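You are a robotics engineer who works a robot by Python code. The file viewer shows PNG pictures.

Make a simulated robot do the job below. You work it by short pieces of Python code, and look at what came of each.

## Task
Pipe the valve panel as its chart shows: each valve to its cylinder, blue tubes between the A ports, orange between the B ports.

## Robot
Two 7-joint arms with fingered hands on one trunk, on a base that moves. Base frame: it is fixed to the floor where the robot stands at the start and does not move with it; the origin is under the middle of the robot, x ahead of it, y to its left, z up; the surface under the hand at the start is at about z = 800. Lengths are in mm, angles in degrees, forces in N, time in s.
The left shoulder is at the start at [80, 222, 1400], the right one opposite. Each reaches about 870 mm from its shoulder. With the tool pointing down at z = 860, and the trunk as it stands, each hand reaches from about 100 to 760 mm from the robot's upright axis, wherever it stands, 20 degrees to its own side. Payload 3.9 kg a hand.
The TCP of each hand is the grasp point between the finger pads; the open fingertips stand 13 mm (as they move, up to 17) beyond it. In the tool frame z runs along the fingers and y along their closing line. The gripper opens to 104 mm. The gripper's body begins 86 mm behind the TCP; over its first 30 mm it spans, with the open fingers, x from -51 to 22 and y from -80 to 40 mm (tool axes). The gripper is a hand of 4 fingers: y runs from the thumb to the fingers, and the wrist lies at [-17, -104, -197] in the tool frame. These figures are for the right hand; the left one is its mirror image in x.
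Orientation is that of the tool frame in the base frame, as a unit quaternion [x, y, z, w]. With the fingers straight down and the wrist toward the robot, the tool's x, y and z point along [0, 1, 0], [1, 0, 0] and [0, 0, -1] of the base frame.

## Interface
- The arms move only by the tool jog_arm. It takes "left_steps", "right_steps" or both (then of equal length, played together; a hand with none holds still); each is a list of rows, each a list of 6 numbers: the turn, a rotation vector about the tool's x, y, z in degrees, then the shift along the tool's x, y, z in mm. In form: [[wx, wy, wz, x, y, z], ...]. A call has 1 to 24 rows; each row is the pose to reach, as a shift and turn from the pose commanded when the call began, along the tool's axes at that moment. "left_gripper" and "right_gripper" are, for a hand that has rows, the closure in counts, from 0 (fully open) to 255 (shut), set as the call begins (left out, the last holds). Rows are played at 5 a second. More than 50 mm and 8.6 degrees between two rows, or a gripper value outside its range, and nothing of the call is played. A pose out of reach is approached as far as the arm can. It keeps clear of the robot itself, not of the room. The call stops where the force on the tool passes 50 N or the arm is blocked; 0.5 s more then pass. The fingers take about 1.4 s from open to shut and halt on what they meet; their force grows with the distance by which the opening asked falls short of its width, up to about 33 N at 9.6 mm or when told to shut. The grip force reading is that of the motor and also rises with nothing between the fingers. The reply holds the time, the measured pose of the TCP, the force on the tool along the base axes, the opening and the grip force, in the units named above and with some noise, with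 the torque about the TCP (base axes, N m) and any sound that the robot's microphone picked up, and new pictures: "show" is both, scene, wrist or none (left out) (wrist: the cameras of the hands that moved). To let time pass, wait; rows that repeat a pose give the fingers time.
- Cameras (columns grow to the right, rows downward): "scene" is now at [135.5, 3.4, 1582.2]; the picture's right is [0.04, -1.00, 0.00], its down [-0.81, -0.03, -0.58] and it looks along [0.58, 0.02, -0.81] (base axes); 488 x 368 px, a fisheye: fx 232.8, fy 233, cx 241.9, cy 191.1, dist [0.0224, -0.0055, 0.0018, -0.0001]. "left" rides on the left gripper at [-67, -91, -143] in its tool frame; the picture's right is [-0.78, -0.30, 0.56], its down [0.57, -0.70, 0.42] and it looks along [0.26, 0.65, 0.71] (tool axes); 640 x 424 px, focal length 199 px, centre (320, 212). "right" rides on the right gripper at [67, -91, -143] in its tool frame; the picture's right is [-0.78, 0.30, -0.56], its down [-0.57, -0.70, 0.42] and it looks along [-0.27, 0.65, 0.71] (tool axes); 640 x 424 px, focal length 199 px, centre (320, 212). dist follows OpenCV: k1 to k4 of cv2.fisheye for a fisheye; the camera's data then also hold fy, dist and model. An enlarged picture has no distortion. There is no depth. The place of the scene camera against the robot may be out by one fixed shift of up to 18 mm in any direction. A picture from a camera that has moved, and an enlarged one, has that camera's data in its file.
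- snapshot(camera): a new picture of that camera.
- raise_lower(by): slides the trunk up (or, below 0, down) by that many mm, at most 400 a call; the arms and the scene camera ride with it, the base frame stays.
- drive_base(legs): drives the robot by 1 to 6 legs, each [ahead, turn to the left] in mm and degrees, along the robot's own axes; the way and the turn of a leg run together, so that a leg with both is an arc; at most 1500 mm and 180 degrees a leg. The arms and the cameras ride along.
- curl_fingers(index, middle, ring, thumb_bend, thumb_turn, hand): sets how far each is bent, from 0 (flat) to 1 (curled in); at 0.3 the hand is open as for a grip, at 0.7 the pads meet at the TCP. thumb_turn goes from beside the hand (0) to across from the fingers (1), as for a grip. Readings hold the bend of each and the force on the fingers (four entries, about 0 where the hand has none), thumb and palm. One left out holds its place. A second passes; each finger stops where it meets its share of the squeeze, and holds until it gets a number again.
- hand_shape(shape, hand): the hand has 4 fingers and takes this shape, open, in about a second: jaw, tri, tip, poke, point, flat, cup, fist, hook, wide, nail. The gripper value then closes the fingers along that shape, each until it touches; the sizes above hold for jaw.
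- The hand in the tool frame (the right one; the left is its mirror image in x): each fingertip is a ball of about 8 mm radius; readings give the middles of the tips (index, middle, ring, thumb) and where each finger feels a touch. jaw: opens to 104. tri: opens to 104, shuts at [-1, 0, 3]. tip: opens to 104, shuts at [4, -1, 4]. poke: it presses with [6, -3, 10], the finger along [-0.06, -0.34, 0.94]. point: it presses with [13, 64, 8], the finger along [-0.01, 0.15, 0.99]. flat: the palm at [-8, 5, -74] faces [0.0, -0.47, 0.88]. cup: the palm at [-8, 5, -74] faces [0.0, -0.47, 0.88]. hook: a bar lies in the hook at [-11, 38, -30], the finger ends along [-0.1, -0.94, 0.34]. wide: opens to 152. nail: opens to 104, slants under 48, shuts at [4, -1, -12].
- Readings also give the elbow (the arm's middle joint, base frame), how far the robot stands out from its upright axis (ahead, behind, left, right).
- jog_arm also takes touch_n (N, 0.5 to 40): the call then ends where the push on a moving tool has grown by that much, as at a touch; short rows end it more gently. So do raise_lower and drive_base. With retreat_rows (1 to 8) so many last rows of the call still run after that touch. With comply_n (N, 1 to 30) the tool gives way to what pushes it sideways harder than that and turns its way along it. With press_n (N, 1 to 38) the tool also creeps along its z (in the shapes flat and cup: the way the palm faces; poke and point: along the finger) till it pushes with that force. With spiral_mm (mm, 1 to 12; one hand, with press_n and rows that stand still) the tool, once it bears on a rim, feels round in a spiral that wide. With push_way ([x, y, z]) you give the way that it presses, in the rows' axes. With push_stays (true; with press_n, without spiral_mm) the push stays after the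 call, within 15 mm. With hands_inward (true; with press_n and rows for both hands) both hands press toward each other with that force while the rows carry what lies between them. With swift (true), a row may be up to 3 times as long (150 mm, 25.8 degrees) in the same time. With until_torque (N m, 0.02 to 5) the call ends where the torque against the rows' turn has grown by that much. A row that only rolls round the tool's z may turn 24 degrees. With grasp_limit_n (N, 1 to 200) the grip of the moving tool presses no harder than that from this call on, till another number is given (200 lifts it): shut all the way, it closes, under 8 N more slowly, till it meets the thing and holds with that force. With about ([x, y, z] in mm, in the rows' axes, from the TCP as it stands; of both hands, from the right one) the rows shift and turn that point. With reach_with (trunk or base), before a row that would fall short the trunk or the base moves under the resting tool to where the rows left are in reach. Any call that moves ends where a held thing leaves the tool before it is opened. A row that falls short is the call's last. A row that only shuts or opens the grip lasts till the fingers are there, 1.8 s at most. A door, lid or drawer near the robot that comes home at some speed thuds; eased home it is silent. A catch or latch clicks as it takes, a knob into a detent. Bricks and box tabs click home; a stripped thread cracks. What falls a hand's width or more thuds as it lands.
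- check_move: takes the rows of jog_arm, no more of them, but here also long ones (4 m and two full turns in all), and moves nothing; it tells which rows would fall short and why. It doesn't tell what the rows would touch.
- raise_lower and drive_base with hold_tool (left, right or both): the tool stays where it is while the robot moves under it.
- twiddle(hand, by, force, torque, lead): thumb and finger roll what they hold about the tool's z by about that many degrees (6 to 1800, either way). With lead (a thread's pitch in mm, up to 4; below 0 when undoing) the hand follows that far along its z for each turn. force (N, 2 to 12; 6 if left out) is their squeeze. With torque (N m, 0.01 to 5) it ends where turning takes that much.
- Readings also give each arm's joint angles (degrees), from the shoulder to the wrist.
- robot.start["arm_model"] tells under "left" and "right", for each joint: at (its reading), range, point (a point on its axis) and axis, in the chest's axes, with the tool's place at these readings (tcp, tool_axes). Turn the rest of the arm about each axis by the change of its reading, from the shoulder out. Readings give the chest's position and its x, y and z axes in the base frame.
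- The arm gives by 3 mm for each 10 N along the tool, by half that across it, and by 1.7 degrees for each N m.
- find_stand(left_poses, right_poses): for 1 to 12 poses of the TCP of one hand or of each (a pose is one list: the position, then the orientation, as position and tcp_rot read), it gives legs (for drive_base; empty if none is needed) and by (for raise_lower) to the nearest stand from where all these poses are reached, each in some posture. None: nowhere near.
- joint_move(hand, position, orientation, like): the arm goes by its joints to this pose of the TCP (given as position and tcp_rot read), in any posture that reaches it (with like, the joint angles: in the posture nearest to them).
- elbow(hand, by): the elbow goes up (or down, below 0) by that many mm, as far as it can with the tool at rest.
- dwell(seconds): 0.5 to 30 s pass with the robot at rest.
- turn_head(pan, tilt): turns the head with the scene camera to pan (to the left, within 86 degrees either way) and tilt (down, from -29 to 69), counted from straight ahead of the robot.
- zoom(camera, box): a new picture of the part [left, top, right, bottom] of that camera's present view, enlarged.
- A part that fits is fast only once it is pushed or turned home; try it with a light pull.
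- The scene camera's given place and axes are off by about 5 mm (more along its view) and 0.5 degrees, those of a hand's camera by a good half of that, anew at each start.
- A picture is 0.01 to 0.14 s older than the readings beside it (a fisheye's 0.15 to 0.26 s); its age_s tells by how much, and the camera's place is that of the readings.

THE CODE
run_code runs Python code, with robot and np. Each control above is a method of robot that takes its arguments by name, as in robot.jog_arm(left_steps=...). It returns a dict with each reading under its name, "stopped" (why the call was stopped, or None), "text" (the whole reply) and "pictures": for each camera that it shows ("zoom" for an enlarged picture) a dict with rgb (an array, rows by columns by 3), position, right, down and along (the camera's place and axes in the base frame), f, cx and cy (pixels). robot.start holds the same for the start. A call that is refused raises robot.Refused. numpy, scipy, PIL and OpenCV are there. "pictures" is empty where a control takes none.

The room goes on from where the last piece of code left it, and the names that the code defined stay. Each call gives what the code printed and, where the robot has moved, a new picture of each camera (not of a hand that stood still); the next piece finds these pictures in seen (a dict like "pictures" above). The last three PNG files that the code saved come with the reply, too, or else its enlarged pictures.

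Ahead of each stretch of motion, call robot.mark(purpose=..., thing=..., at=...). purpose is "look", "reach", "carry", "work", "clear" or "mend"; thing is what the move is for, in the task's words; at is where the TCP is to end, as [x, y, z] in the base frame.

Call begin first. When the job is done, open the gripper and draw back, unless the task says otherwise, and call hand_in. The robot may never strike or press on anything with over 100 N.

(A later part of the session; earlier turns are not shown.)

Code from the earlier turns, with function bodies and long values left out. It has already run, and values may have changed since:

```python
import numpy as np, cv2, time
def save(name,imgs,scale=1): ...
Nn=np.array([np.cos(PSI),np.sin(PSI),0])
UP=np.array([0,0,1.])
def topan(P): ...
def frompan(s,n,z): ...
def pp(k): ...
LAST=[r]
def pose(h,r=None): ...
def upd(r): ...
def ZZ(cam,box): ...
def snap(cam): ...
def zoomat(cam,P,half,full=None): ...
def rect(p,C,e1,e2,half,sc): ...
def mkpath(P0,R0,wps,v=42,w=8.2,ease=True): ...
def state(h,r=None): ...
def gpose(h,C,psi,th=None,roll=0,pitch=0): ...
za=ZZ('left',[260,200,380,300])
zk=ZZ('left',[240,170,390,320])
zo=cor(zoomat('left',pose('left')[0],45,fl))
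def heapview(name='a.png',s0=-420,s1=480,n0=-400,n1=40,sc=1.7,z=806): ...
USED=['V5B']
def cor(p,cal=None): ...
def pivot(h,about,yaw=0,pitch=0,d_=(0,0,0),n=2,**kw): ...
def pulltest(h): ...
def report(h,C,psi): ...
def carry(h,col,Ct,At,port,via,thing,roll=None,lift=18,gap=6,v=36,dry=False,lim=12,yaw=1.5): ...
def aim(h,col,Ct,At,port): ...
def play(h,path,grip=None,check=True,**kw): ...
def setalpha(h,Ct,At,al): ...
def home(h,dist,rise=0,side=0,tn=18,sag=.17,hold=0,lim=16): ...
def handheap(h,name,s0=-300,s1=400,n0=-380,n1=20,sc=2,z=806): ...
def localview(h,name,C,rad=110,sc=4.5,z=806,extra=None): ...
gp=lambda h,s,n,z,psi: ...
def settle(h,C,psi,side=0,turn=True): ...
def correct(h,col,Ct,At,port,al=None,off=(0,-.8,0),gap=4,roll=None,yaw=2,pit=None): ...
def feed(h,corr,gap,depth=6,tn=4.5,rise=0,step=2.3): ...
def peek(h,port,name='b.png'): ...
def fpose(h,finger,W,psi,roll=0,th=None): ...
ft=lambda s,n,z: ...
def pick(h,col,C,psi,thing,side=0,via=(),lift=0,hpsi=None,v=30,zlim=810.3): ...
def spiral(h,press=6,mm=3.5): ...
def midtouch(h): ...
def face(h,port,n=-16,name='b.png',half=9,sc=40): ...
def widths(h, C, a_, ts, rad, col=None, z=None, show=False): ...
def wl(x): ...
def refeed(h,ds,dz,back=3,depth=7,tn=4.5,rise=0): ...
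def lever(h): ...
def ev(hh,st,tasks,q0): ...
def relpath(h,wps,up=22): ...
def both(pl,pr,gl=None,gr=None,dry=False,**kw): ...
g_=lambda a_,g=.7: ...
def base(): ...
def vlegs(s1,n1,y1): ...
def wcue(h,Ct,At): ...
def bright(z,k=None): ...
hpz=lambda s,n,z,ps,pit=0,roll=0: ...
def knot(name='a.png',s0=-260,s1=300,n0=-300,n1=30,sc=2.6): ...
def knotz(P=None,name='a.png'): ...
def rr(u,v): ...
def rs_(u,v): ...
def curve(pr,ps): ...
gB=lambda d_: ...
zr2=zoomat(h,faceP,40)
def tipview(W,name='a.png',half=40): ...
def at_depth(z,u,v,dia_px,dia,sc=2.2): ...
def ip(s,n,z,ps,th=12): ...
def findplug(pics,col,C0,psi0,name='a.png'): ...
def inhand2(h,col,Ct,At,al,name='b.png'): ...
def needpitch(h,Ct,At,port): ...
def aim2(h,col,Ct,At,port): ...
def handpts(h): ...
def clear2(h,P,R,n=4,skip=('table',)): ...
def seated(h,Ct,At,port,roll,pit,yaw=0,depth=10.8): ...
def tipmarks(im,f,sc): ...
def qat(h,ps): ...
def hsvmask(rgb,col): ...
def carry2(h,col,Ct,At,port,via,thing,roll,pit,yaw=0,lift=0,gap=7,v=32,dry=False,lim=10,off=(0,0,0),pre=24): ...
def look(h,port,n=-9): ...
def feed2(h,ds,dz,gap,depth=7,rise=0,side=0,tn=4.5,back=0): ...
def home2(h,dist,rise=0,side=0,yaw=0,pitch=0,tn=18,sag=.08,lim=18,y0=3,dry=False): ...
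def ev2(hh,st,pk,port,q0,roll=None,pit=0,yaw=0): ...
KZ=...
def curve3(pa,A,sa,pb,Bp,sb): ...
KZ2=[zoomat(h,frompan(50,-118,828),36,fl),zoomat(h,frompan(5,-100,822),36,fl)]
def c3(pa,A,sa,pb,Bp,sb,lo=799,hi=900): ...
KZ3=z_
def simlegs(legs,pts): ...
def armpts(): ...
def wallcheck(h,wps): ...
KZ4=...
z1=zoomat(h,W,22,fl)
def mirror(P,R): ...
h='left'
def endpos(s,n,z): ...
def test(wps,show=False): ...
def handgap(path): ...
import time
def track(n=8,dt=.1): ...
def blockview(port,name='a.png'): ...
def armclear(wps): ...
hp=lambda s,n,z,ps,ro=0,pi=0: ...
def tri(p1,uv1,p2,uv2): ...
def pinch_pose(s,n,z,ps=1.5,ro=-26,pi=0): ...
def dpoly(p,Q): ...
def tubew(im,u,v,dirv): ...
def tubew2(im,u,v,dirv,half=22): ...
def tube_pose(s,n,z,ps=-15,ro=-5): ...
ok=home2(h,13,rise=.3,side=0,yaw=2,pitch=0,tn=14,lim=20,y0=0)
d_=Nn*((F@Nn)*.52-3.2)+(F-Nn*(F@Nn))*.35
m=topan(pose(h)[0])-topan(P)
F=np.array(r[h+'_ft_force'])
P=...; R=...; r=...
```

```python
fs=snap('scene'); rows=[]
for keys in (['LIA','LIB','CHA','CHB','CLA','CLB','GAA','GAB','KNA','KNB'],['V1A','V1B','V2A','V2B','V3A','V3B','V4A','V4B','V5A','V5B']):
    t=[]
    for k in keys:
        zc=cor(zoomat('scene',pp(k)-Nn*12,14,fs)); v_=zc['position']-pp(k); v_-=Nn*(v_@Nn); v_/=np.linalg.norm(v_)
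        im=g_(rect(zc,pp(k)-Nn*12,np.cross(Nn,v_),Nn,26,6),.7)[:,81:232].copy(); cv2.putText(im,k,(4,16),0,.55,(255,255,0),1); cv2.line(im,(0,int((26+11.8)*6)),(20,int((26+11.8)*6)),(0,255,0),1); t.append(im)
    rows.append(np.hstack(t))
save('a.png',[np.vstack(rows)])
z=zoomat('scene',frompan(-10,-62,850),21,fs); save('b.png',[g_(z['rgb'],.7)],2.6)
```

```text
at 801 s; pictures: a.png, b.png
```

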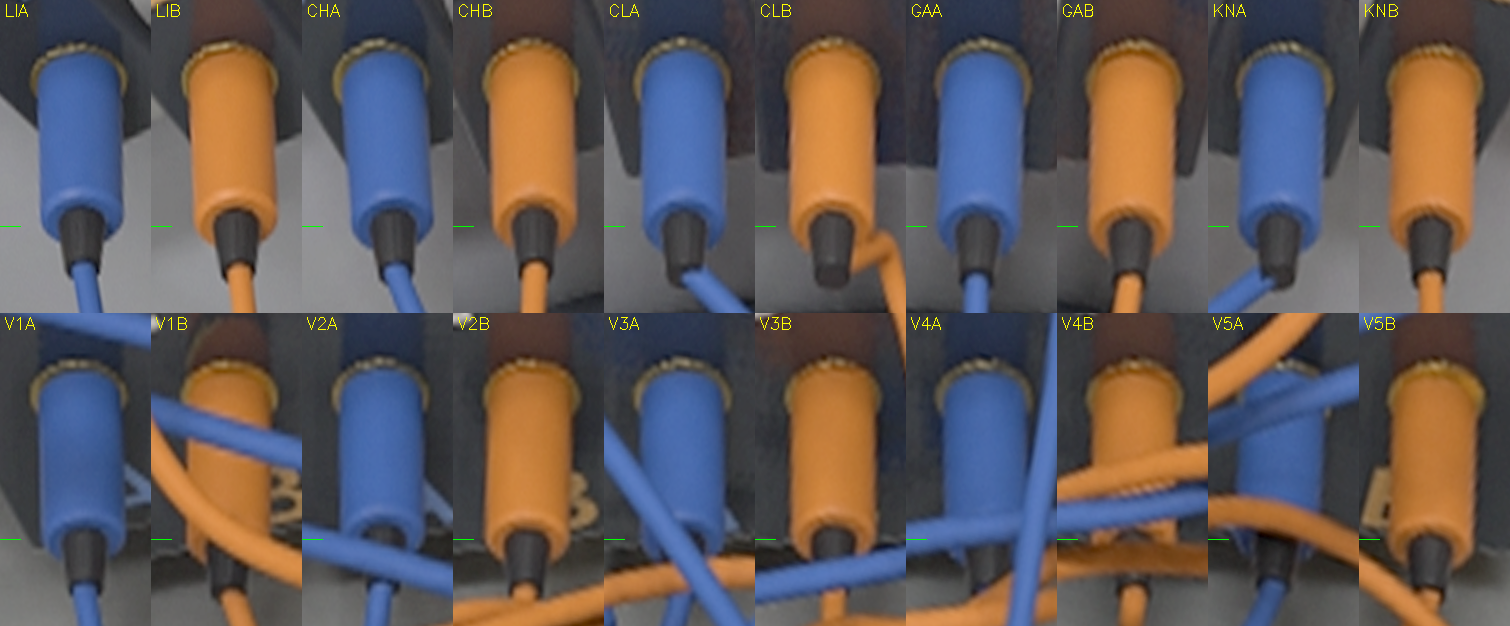

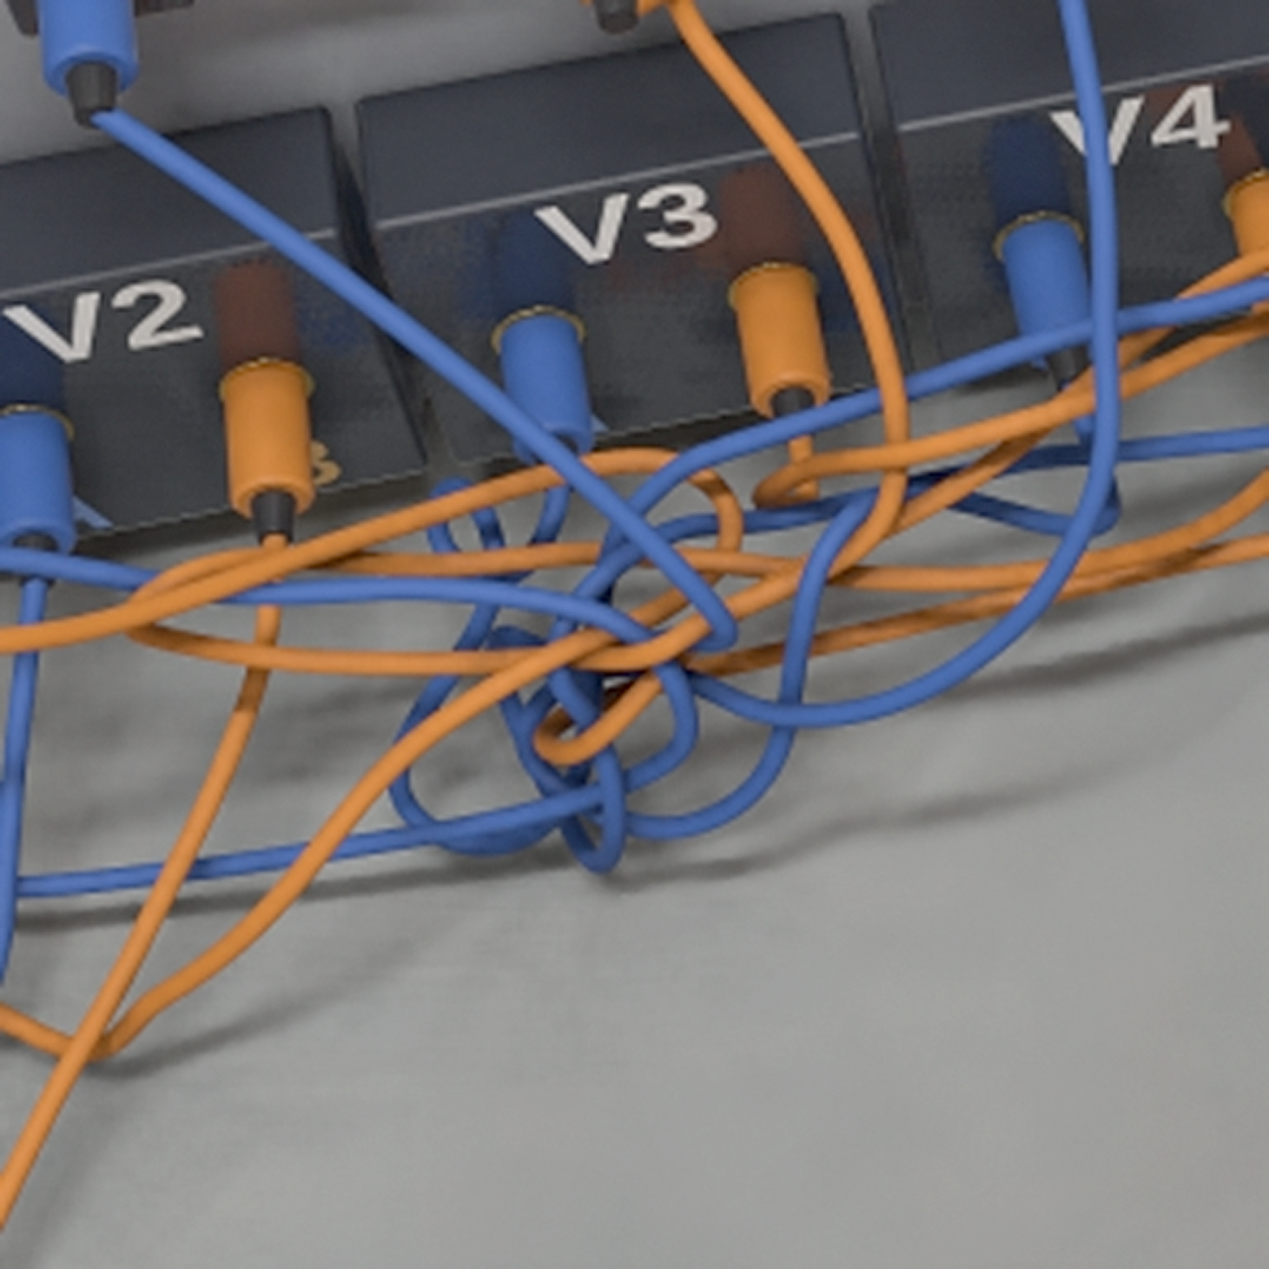

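```python
fs=snap('scene'); zs=[zoomat('scene',frompan(-12,-78,838),10.5,fs) for i in range(3)]
im=np.mean([z['rgb'].astype(float) for z in zs],0); b=im[...,2]
v=np.clip((im-25)/(200-25),0,1)**.8*255; save('a.png',[v.astype(np.uint8)],2.4)
zl=zoomat(h,frompan(-20,-70,845),50); save('b.png',[g_(zl['rgb'],.65)],2)
zc=ZZ('scene',[60,40,320,200]); save('c.png',[zc['rgb']],2.4)
```

```text
at 801 s; pictures: a.png, b.png, c.png
```

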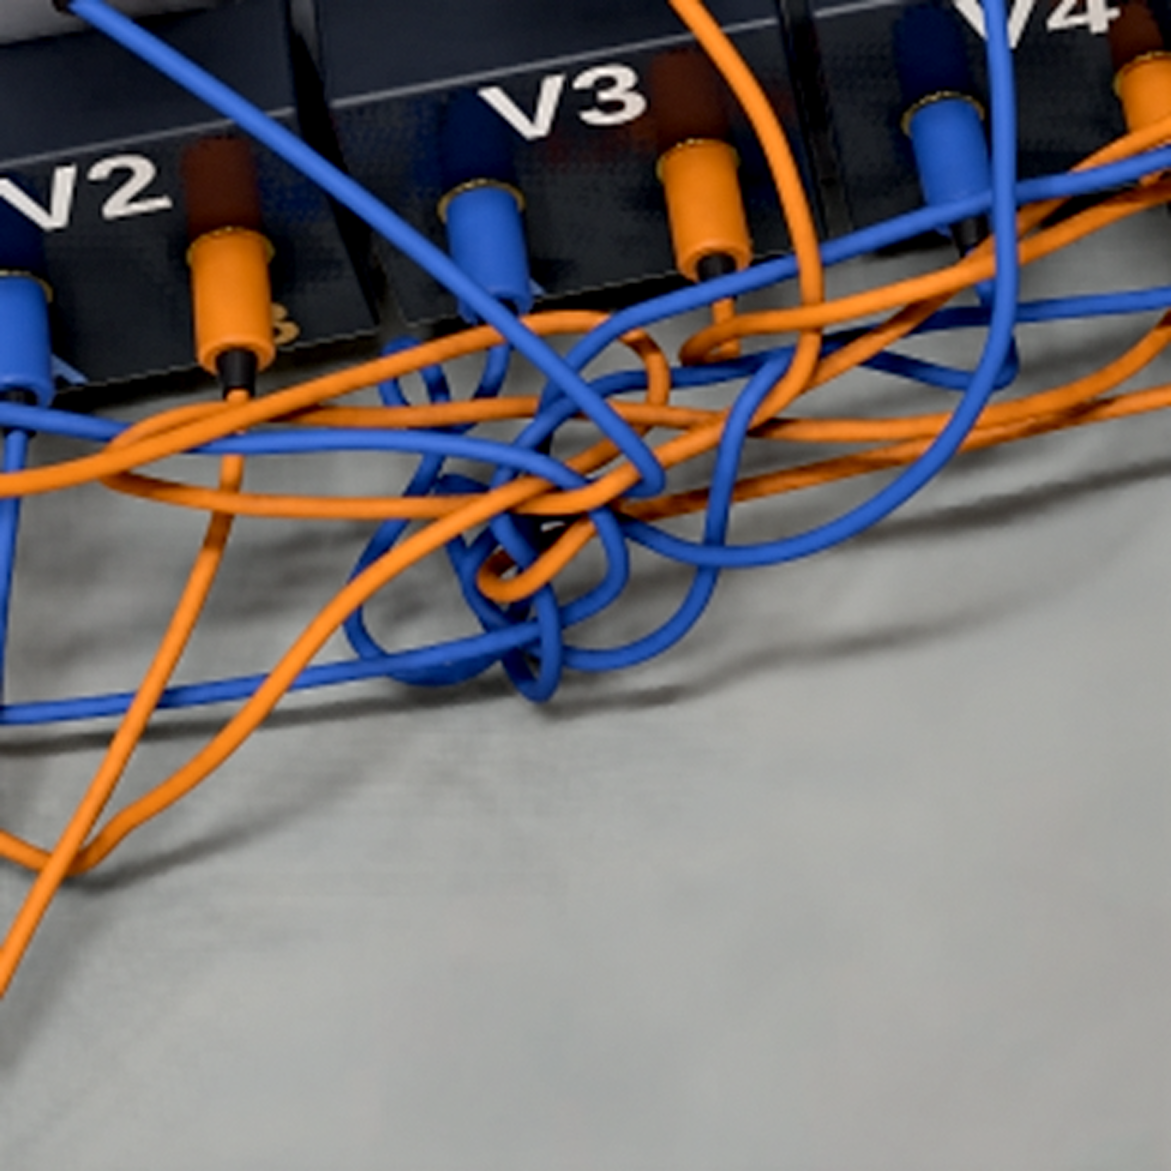

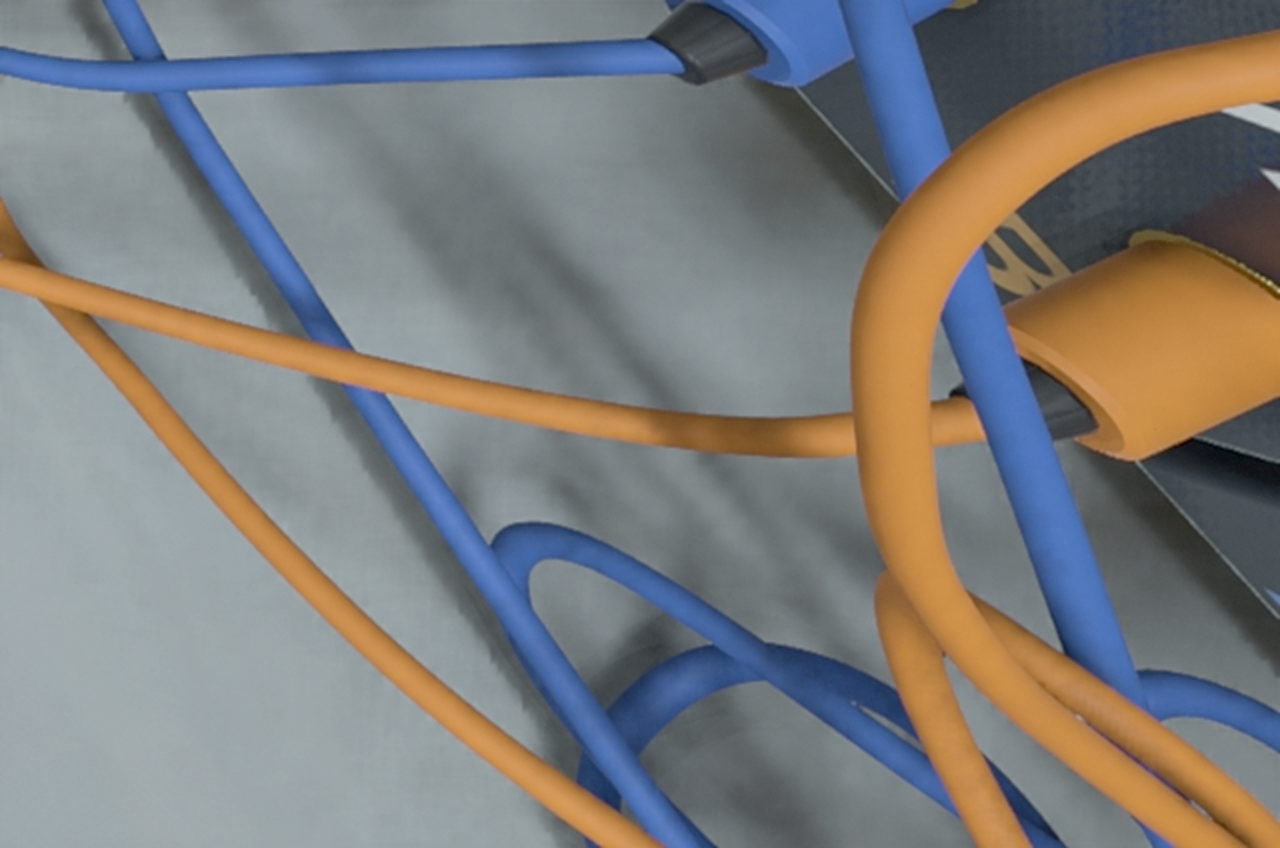

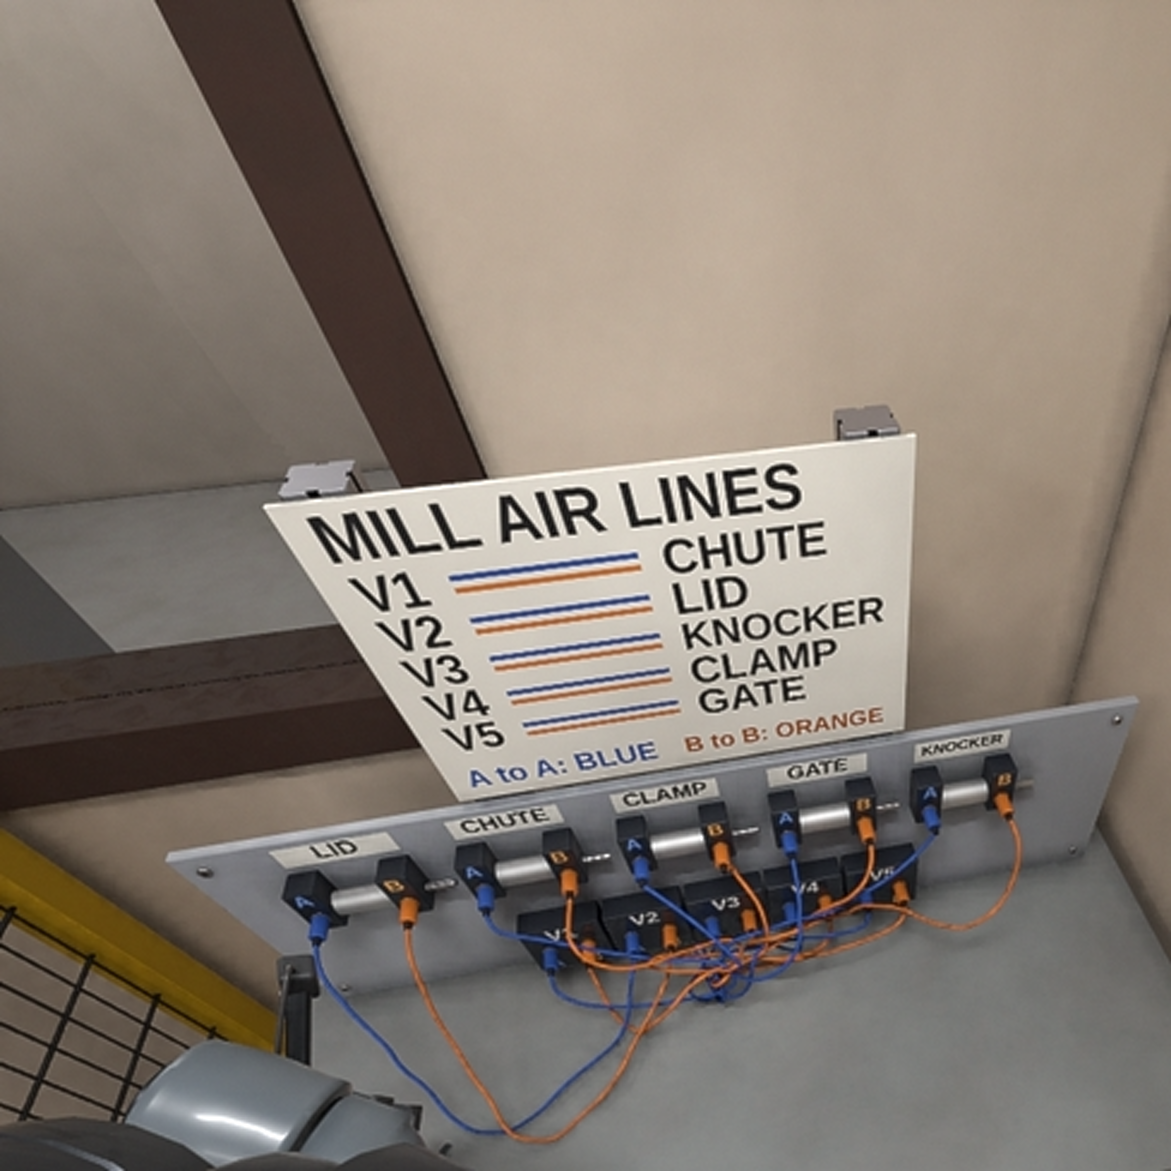

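```python
import os,glob
print([(f,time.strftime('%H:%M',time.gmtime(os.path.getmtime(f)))) for f in sorted(glob.glob('*.*'),key=os.path.getmtime)])
def ispic(x): return isinstance(x,dict) and 'rgb' in x
for k,v_ in list(globals().items()):
    if ispic(v_): print(k,v_.get('cam'),topan(v_['position']).round(),round(v_['f']))
    elif isinstance(v_,(list,tuple)) and len(v_) and any(ispic(x) for x in v_): print(k,'list',len(v_),[(x.get('cam'),topan(x['position']).round().tolist()) for x in v_ if ispic(x)][:2])
    elif isinstance(v_,dict) and any(ispic(x) for x in v_.values()): print(k,'dict',list(v_)[:8])
```

```text
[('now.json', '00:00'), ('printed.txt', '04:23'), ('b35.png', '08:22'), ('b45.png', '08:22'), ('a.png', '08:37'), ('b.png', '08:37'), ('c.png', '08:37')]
seen dict ['scene', 'right', 'left']
z1 right [ 138. -323. 1020.] 1916
z2 left [-139.   -8. 1141.] 1171
z3 scene [  67. -516. 1559.] 406
S dict ['a', 'b', 'c', 'd', 'e', 'f']
r1 None [ 184. -456. 1446.] 602
r2 None [ 184. -456. 1446.] 766
l1 None [ -93. -330. 1438.] 703
l2 None [ -93. -330. 1438.] 766
r3 None [ 184. -456. 1446.] 648
r4 None [ 184. -456. 1446.] 843
l3 None [ -93. -330. 1438.] 648
l4 None [ -93. -330. 1438.] 602
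l5 None [ -93. -330. 1438.] 766
tiles list 24 [(None, [-53.0, -631.0, 1571.0]), (None, [-53.0, -631.0, 1571.0])]
sc0 None [ -53. -631. 1571.] 233
big list 12 [(None, [-53.0, -631.0, 1571.0]), (None, [-53.0, -631.0, 1571.0])]
t2 list 6 [('scene', [120.0, -501.0, 1547.0]), ('scene', [120.0, -501.0, 1547.0])]
z scene [  67. -517. 1560.] 1820
fs scene [  67. -517. 1560.] 233
fl left [  15. -279. 1106.] 199
zs list 3 [('scene', [67.0, -517.0, 1560.0]), ('scene', [67.0, -517.0, 1560.0])]
zl left [-240. -215. 1154.] 843
za left [ 207. -155.  977.] 843
zk left [ 210. -147. 1002.] 562
zc scene [  67. -517. 1560.] 306
zo left [ 213. -147. 1002.] 937
pics list 1 [('scene', [135.0, -510.0, 1560.0])]
_ right [ 400. -330.  971.] 199
fr right [ 358. -520. 1104.] 199
f_ left [   6.   -1. 1024.] 199
zr right [ 358. -520. 1104.] 1405
zrc right [ -91. -127. 1071.] 937
zsc scene [-285. -509. 1547.] 1604
zr2 right [ -93. -183. 1000.] 1054
zz_ scene [-285. -509. 1547.] 1763
KZ list 3 [('right', [46.0, -274.0, 1098.0]), ('right', [46.0, -274.0, 1098.0])]
KZ2 list 2 [('right', [132.0, -175.0, 974.0]), ('right', [132.0, -175.0, 974.0])]
KZ3 right [ 133. -175.  959.] 766
KZ4 list 1 [('right', [138.0, -323.0, 1020.0])]
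fl2 left [-334. -351. 1105.] 199
z2c scene [  52. -508. 1548.] 1157
zA left [ -29. -218.  985.] 602
zB scene [  67. -517. 1561.] 1670
zAc left [ -28. -217.  984.] 602
zLc left [-293.    9. 1145.] 843
at 801 s; pictures: none, as the robot has not moved
```

```python
save('a.png',[np.vstack([g_(KZ[0]['rgb'],.65),g_(KZ[1]['rgb'],.65)]),np.vstack([g_(KZ[2]['rgb'],.65),g_(KZ4[0]['rgb'],.65)])],1.25)
save('b.png',[np.vstack([g_(KZ2[0]['rgb'],.65),g_(KZ2[1]['rgb'],.65)]),np.vstack([g_(KZ3['rgb'],.65),g_(z1['rgb'],.65)])],1.25)
save('c.png',[np.vstack([g_(za['rgb'],.65),g_(zk['rgb'],.65)]),np.vstack([g_(zo['rgb'],.65),g_(zr2['rgb'],.65)])],1.25)
```

```text
Traceback (most recent call last):
  File "code386", line 1, in <module>
    save('a.png',[np.vstack([g_(KZ[0]['rgb'],.65),g_(KZ[1]['rgb'],.65)]),np.vstack([g_(KZ[2]['rgb'],.65),g_(KZ4[0]['rgb'],.65)])],1.25)
                                                                         ~~~~~~~~~^^^^^^^^^^^^^^^^^^^^^^^^^^^^^^^^^^^^^^^^^^^^^^
ValueError: all the input array dimensions except for the concatenation axis must match exactly, but along dimension 1, the array at index 0 has size 488 and the array at index 1 has size 640
at 801 s; pictures: none, as the robot has not moved
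```

```python
def sheet(name,ps):
    t=[]
    for p_ in ps:
        a=g_(p_['rgb'],.65); a=np.pad(a,((0,488-a.shape[0]),(0,640-a.shape[1]),(0,0))); t.append(a); print(name,p_['cam'],topan(p_['position']).round())
    save(name,[np.vstack(t[:2]),np.vstack(t[2:])],1.22)
sheet('a.png',KZ+KZ4); sheet('b.png',KZ2+[KZ3,z1]); sheet('c.png',[za,zk,zo,zr2])
```

```text
a.png right [  46. -274. 1098.]
a.png right [  46. -274. 1098.]
a.png scene [-224. -509. 1562.]
a.png right [ 138. -323. 1020.]
b.png right [ 132. -175.  974.]
b.png right [ 132. -175.  974.]
b.png right [ 133. -175.  959.]
b.png right [ 138. -323. 1020.]
c.png left [ 207. -155.  977.]
c.png left [ 210. -147. 1002.]
c.png left [ 213. -147. 1002.]
c.png right [ -93. -183. 1000.]
at 801 s; pictures: a.png, b.png, c.png
```

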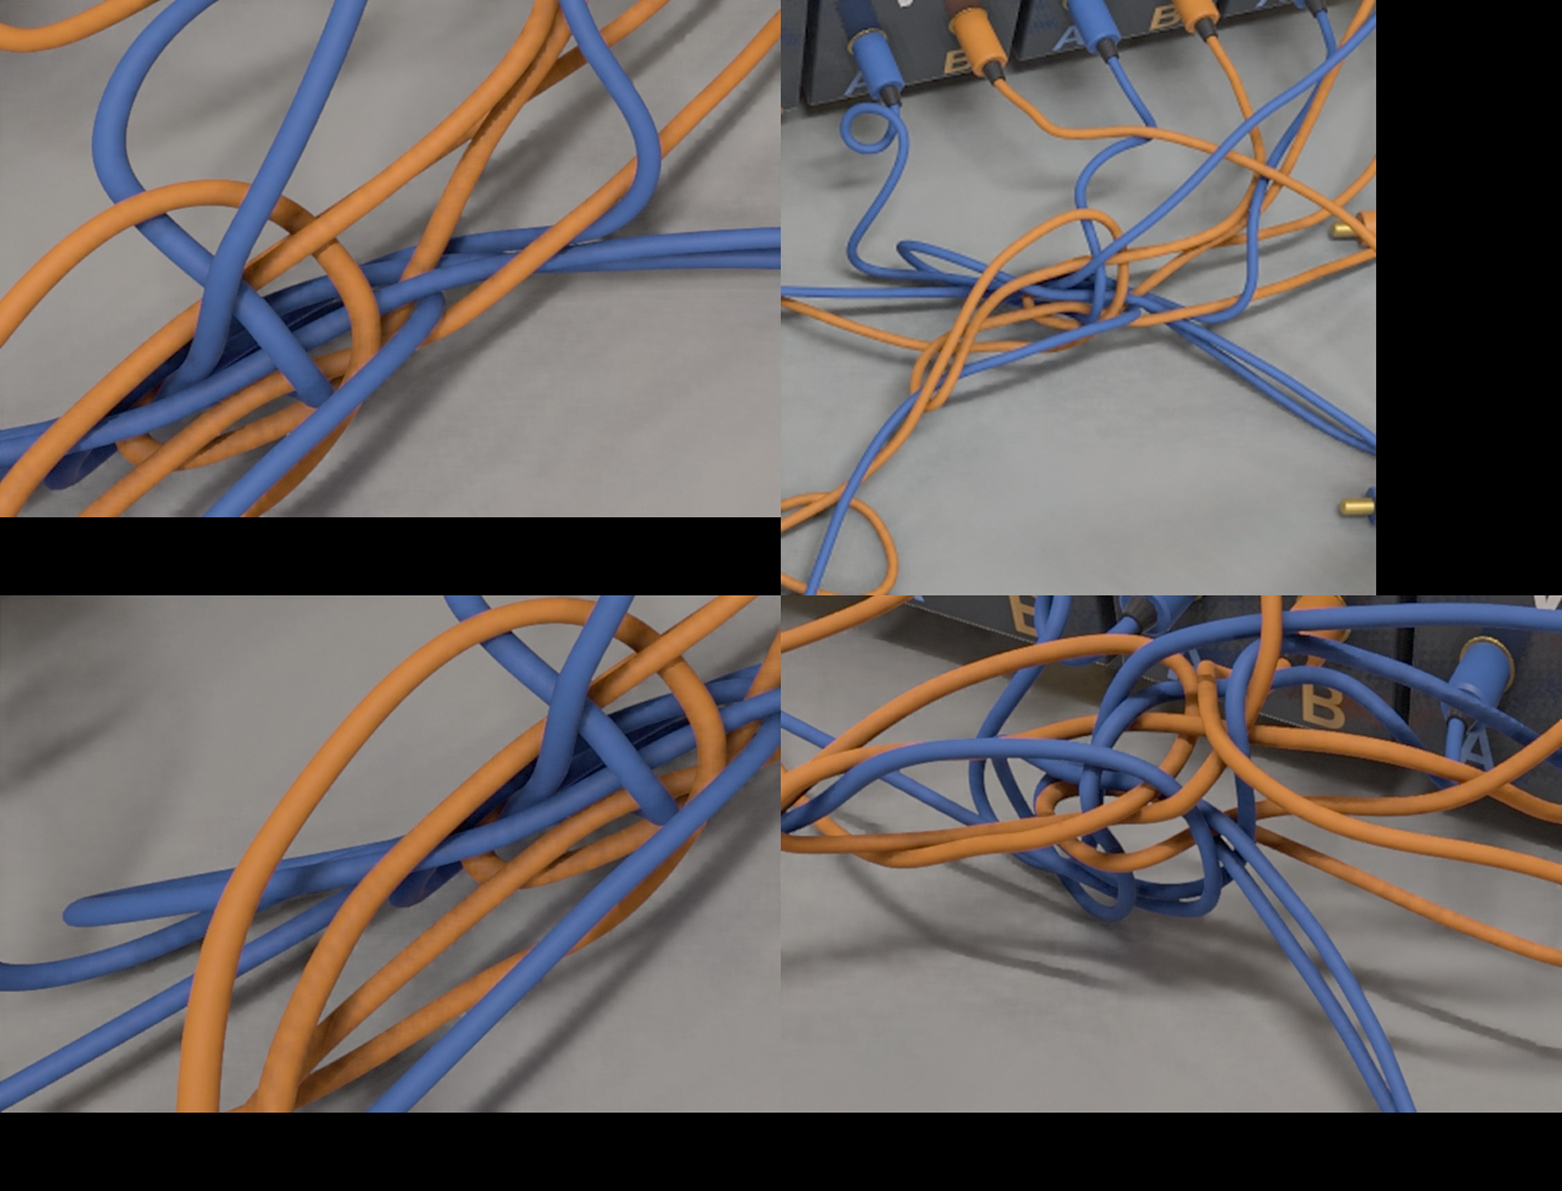

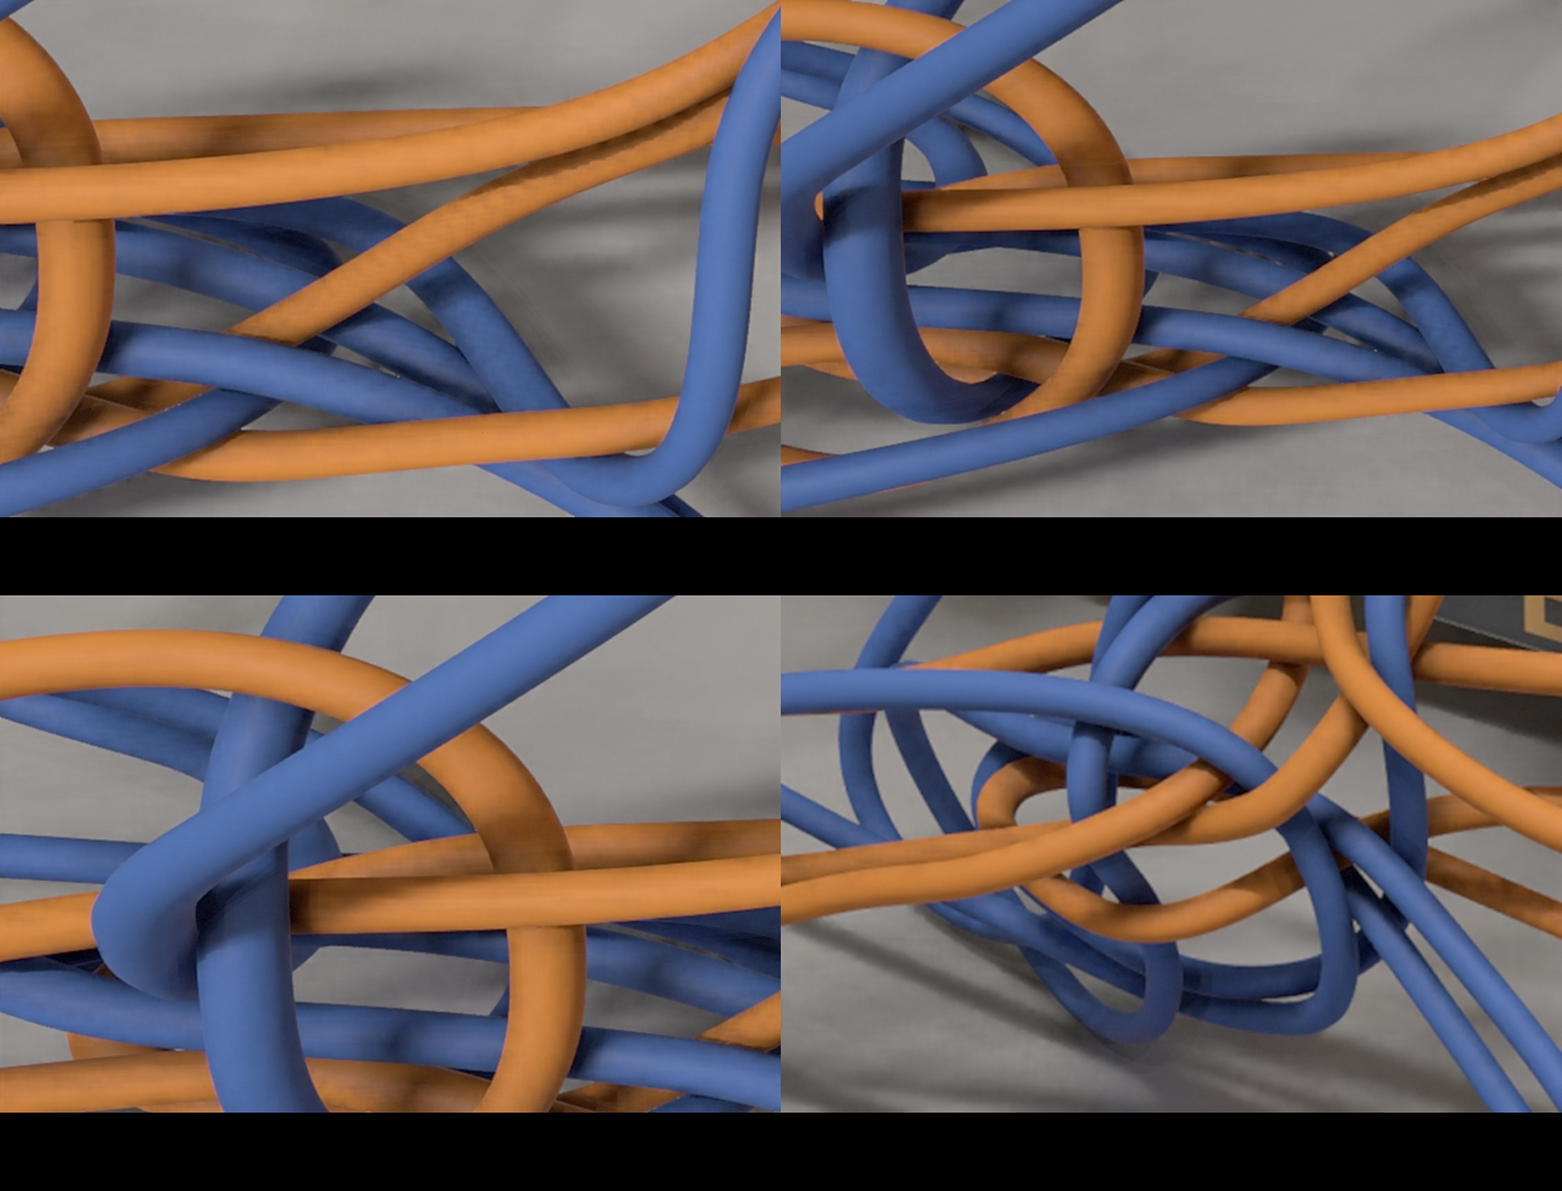

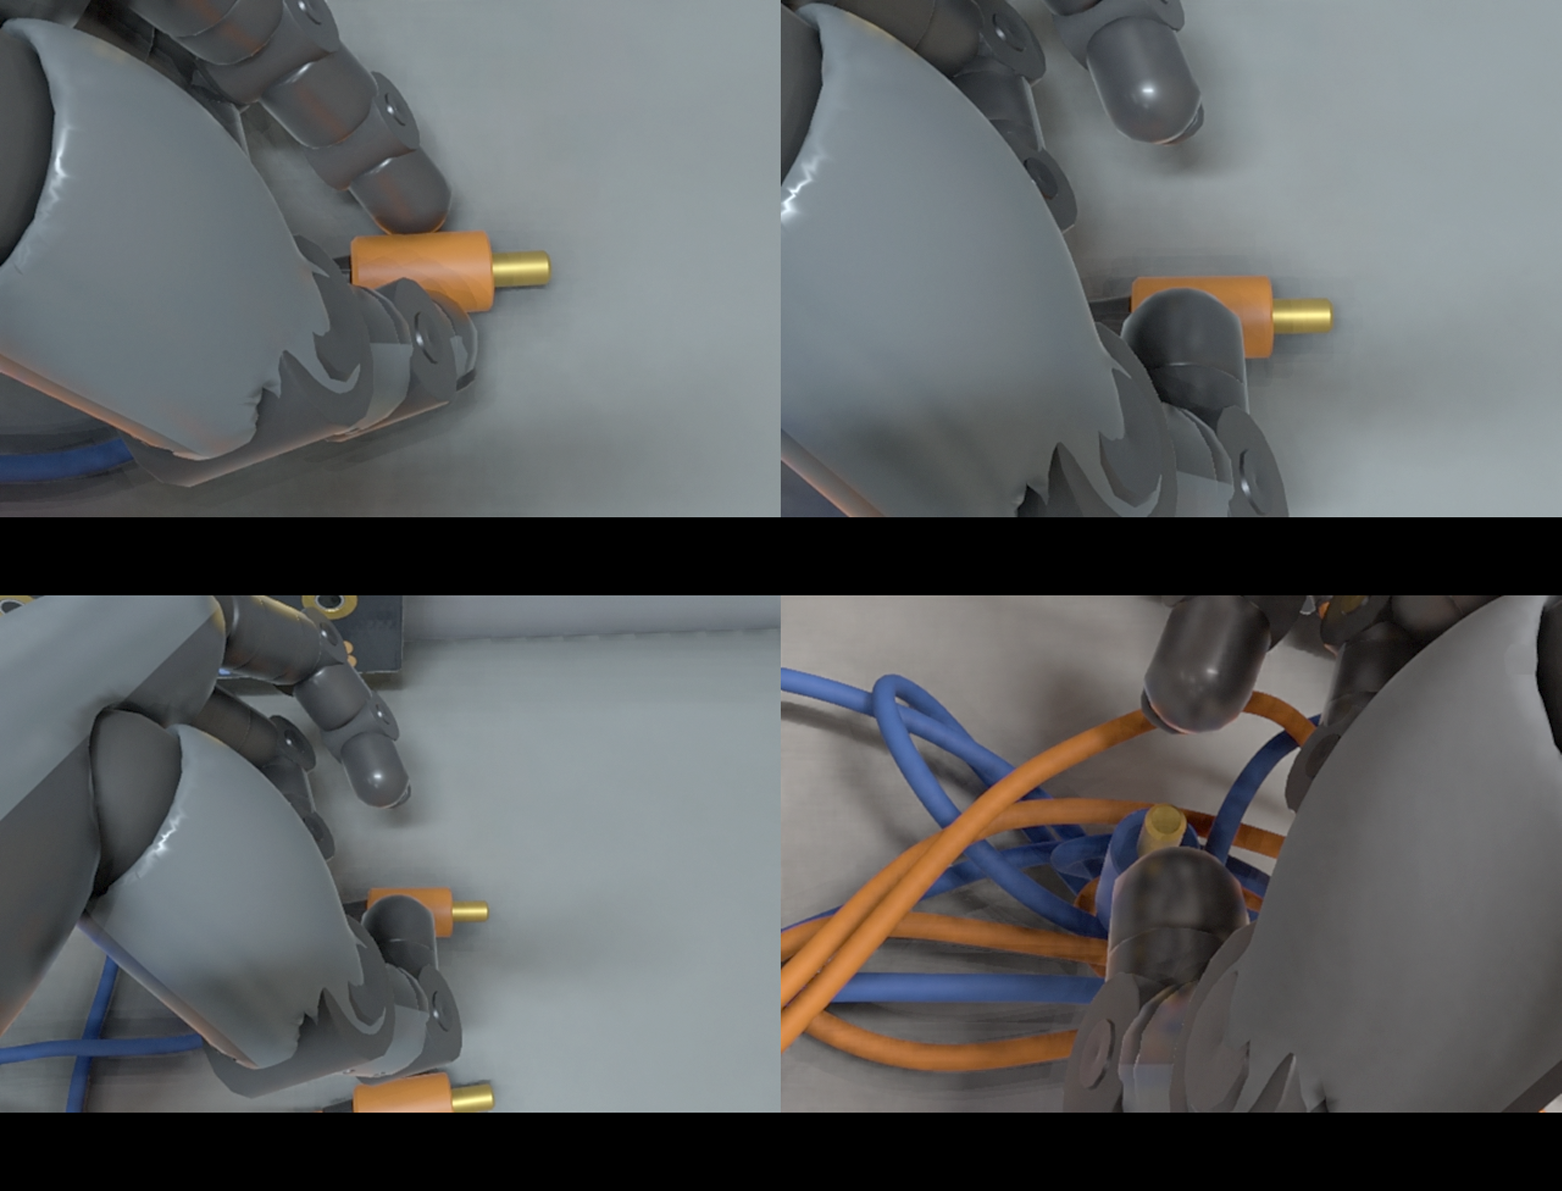

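Request:
hand_in()

```text
Handed in.
```

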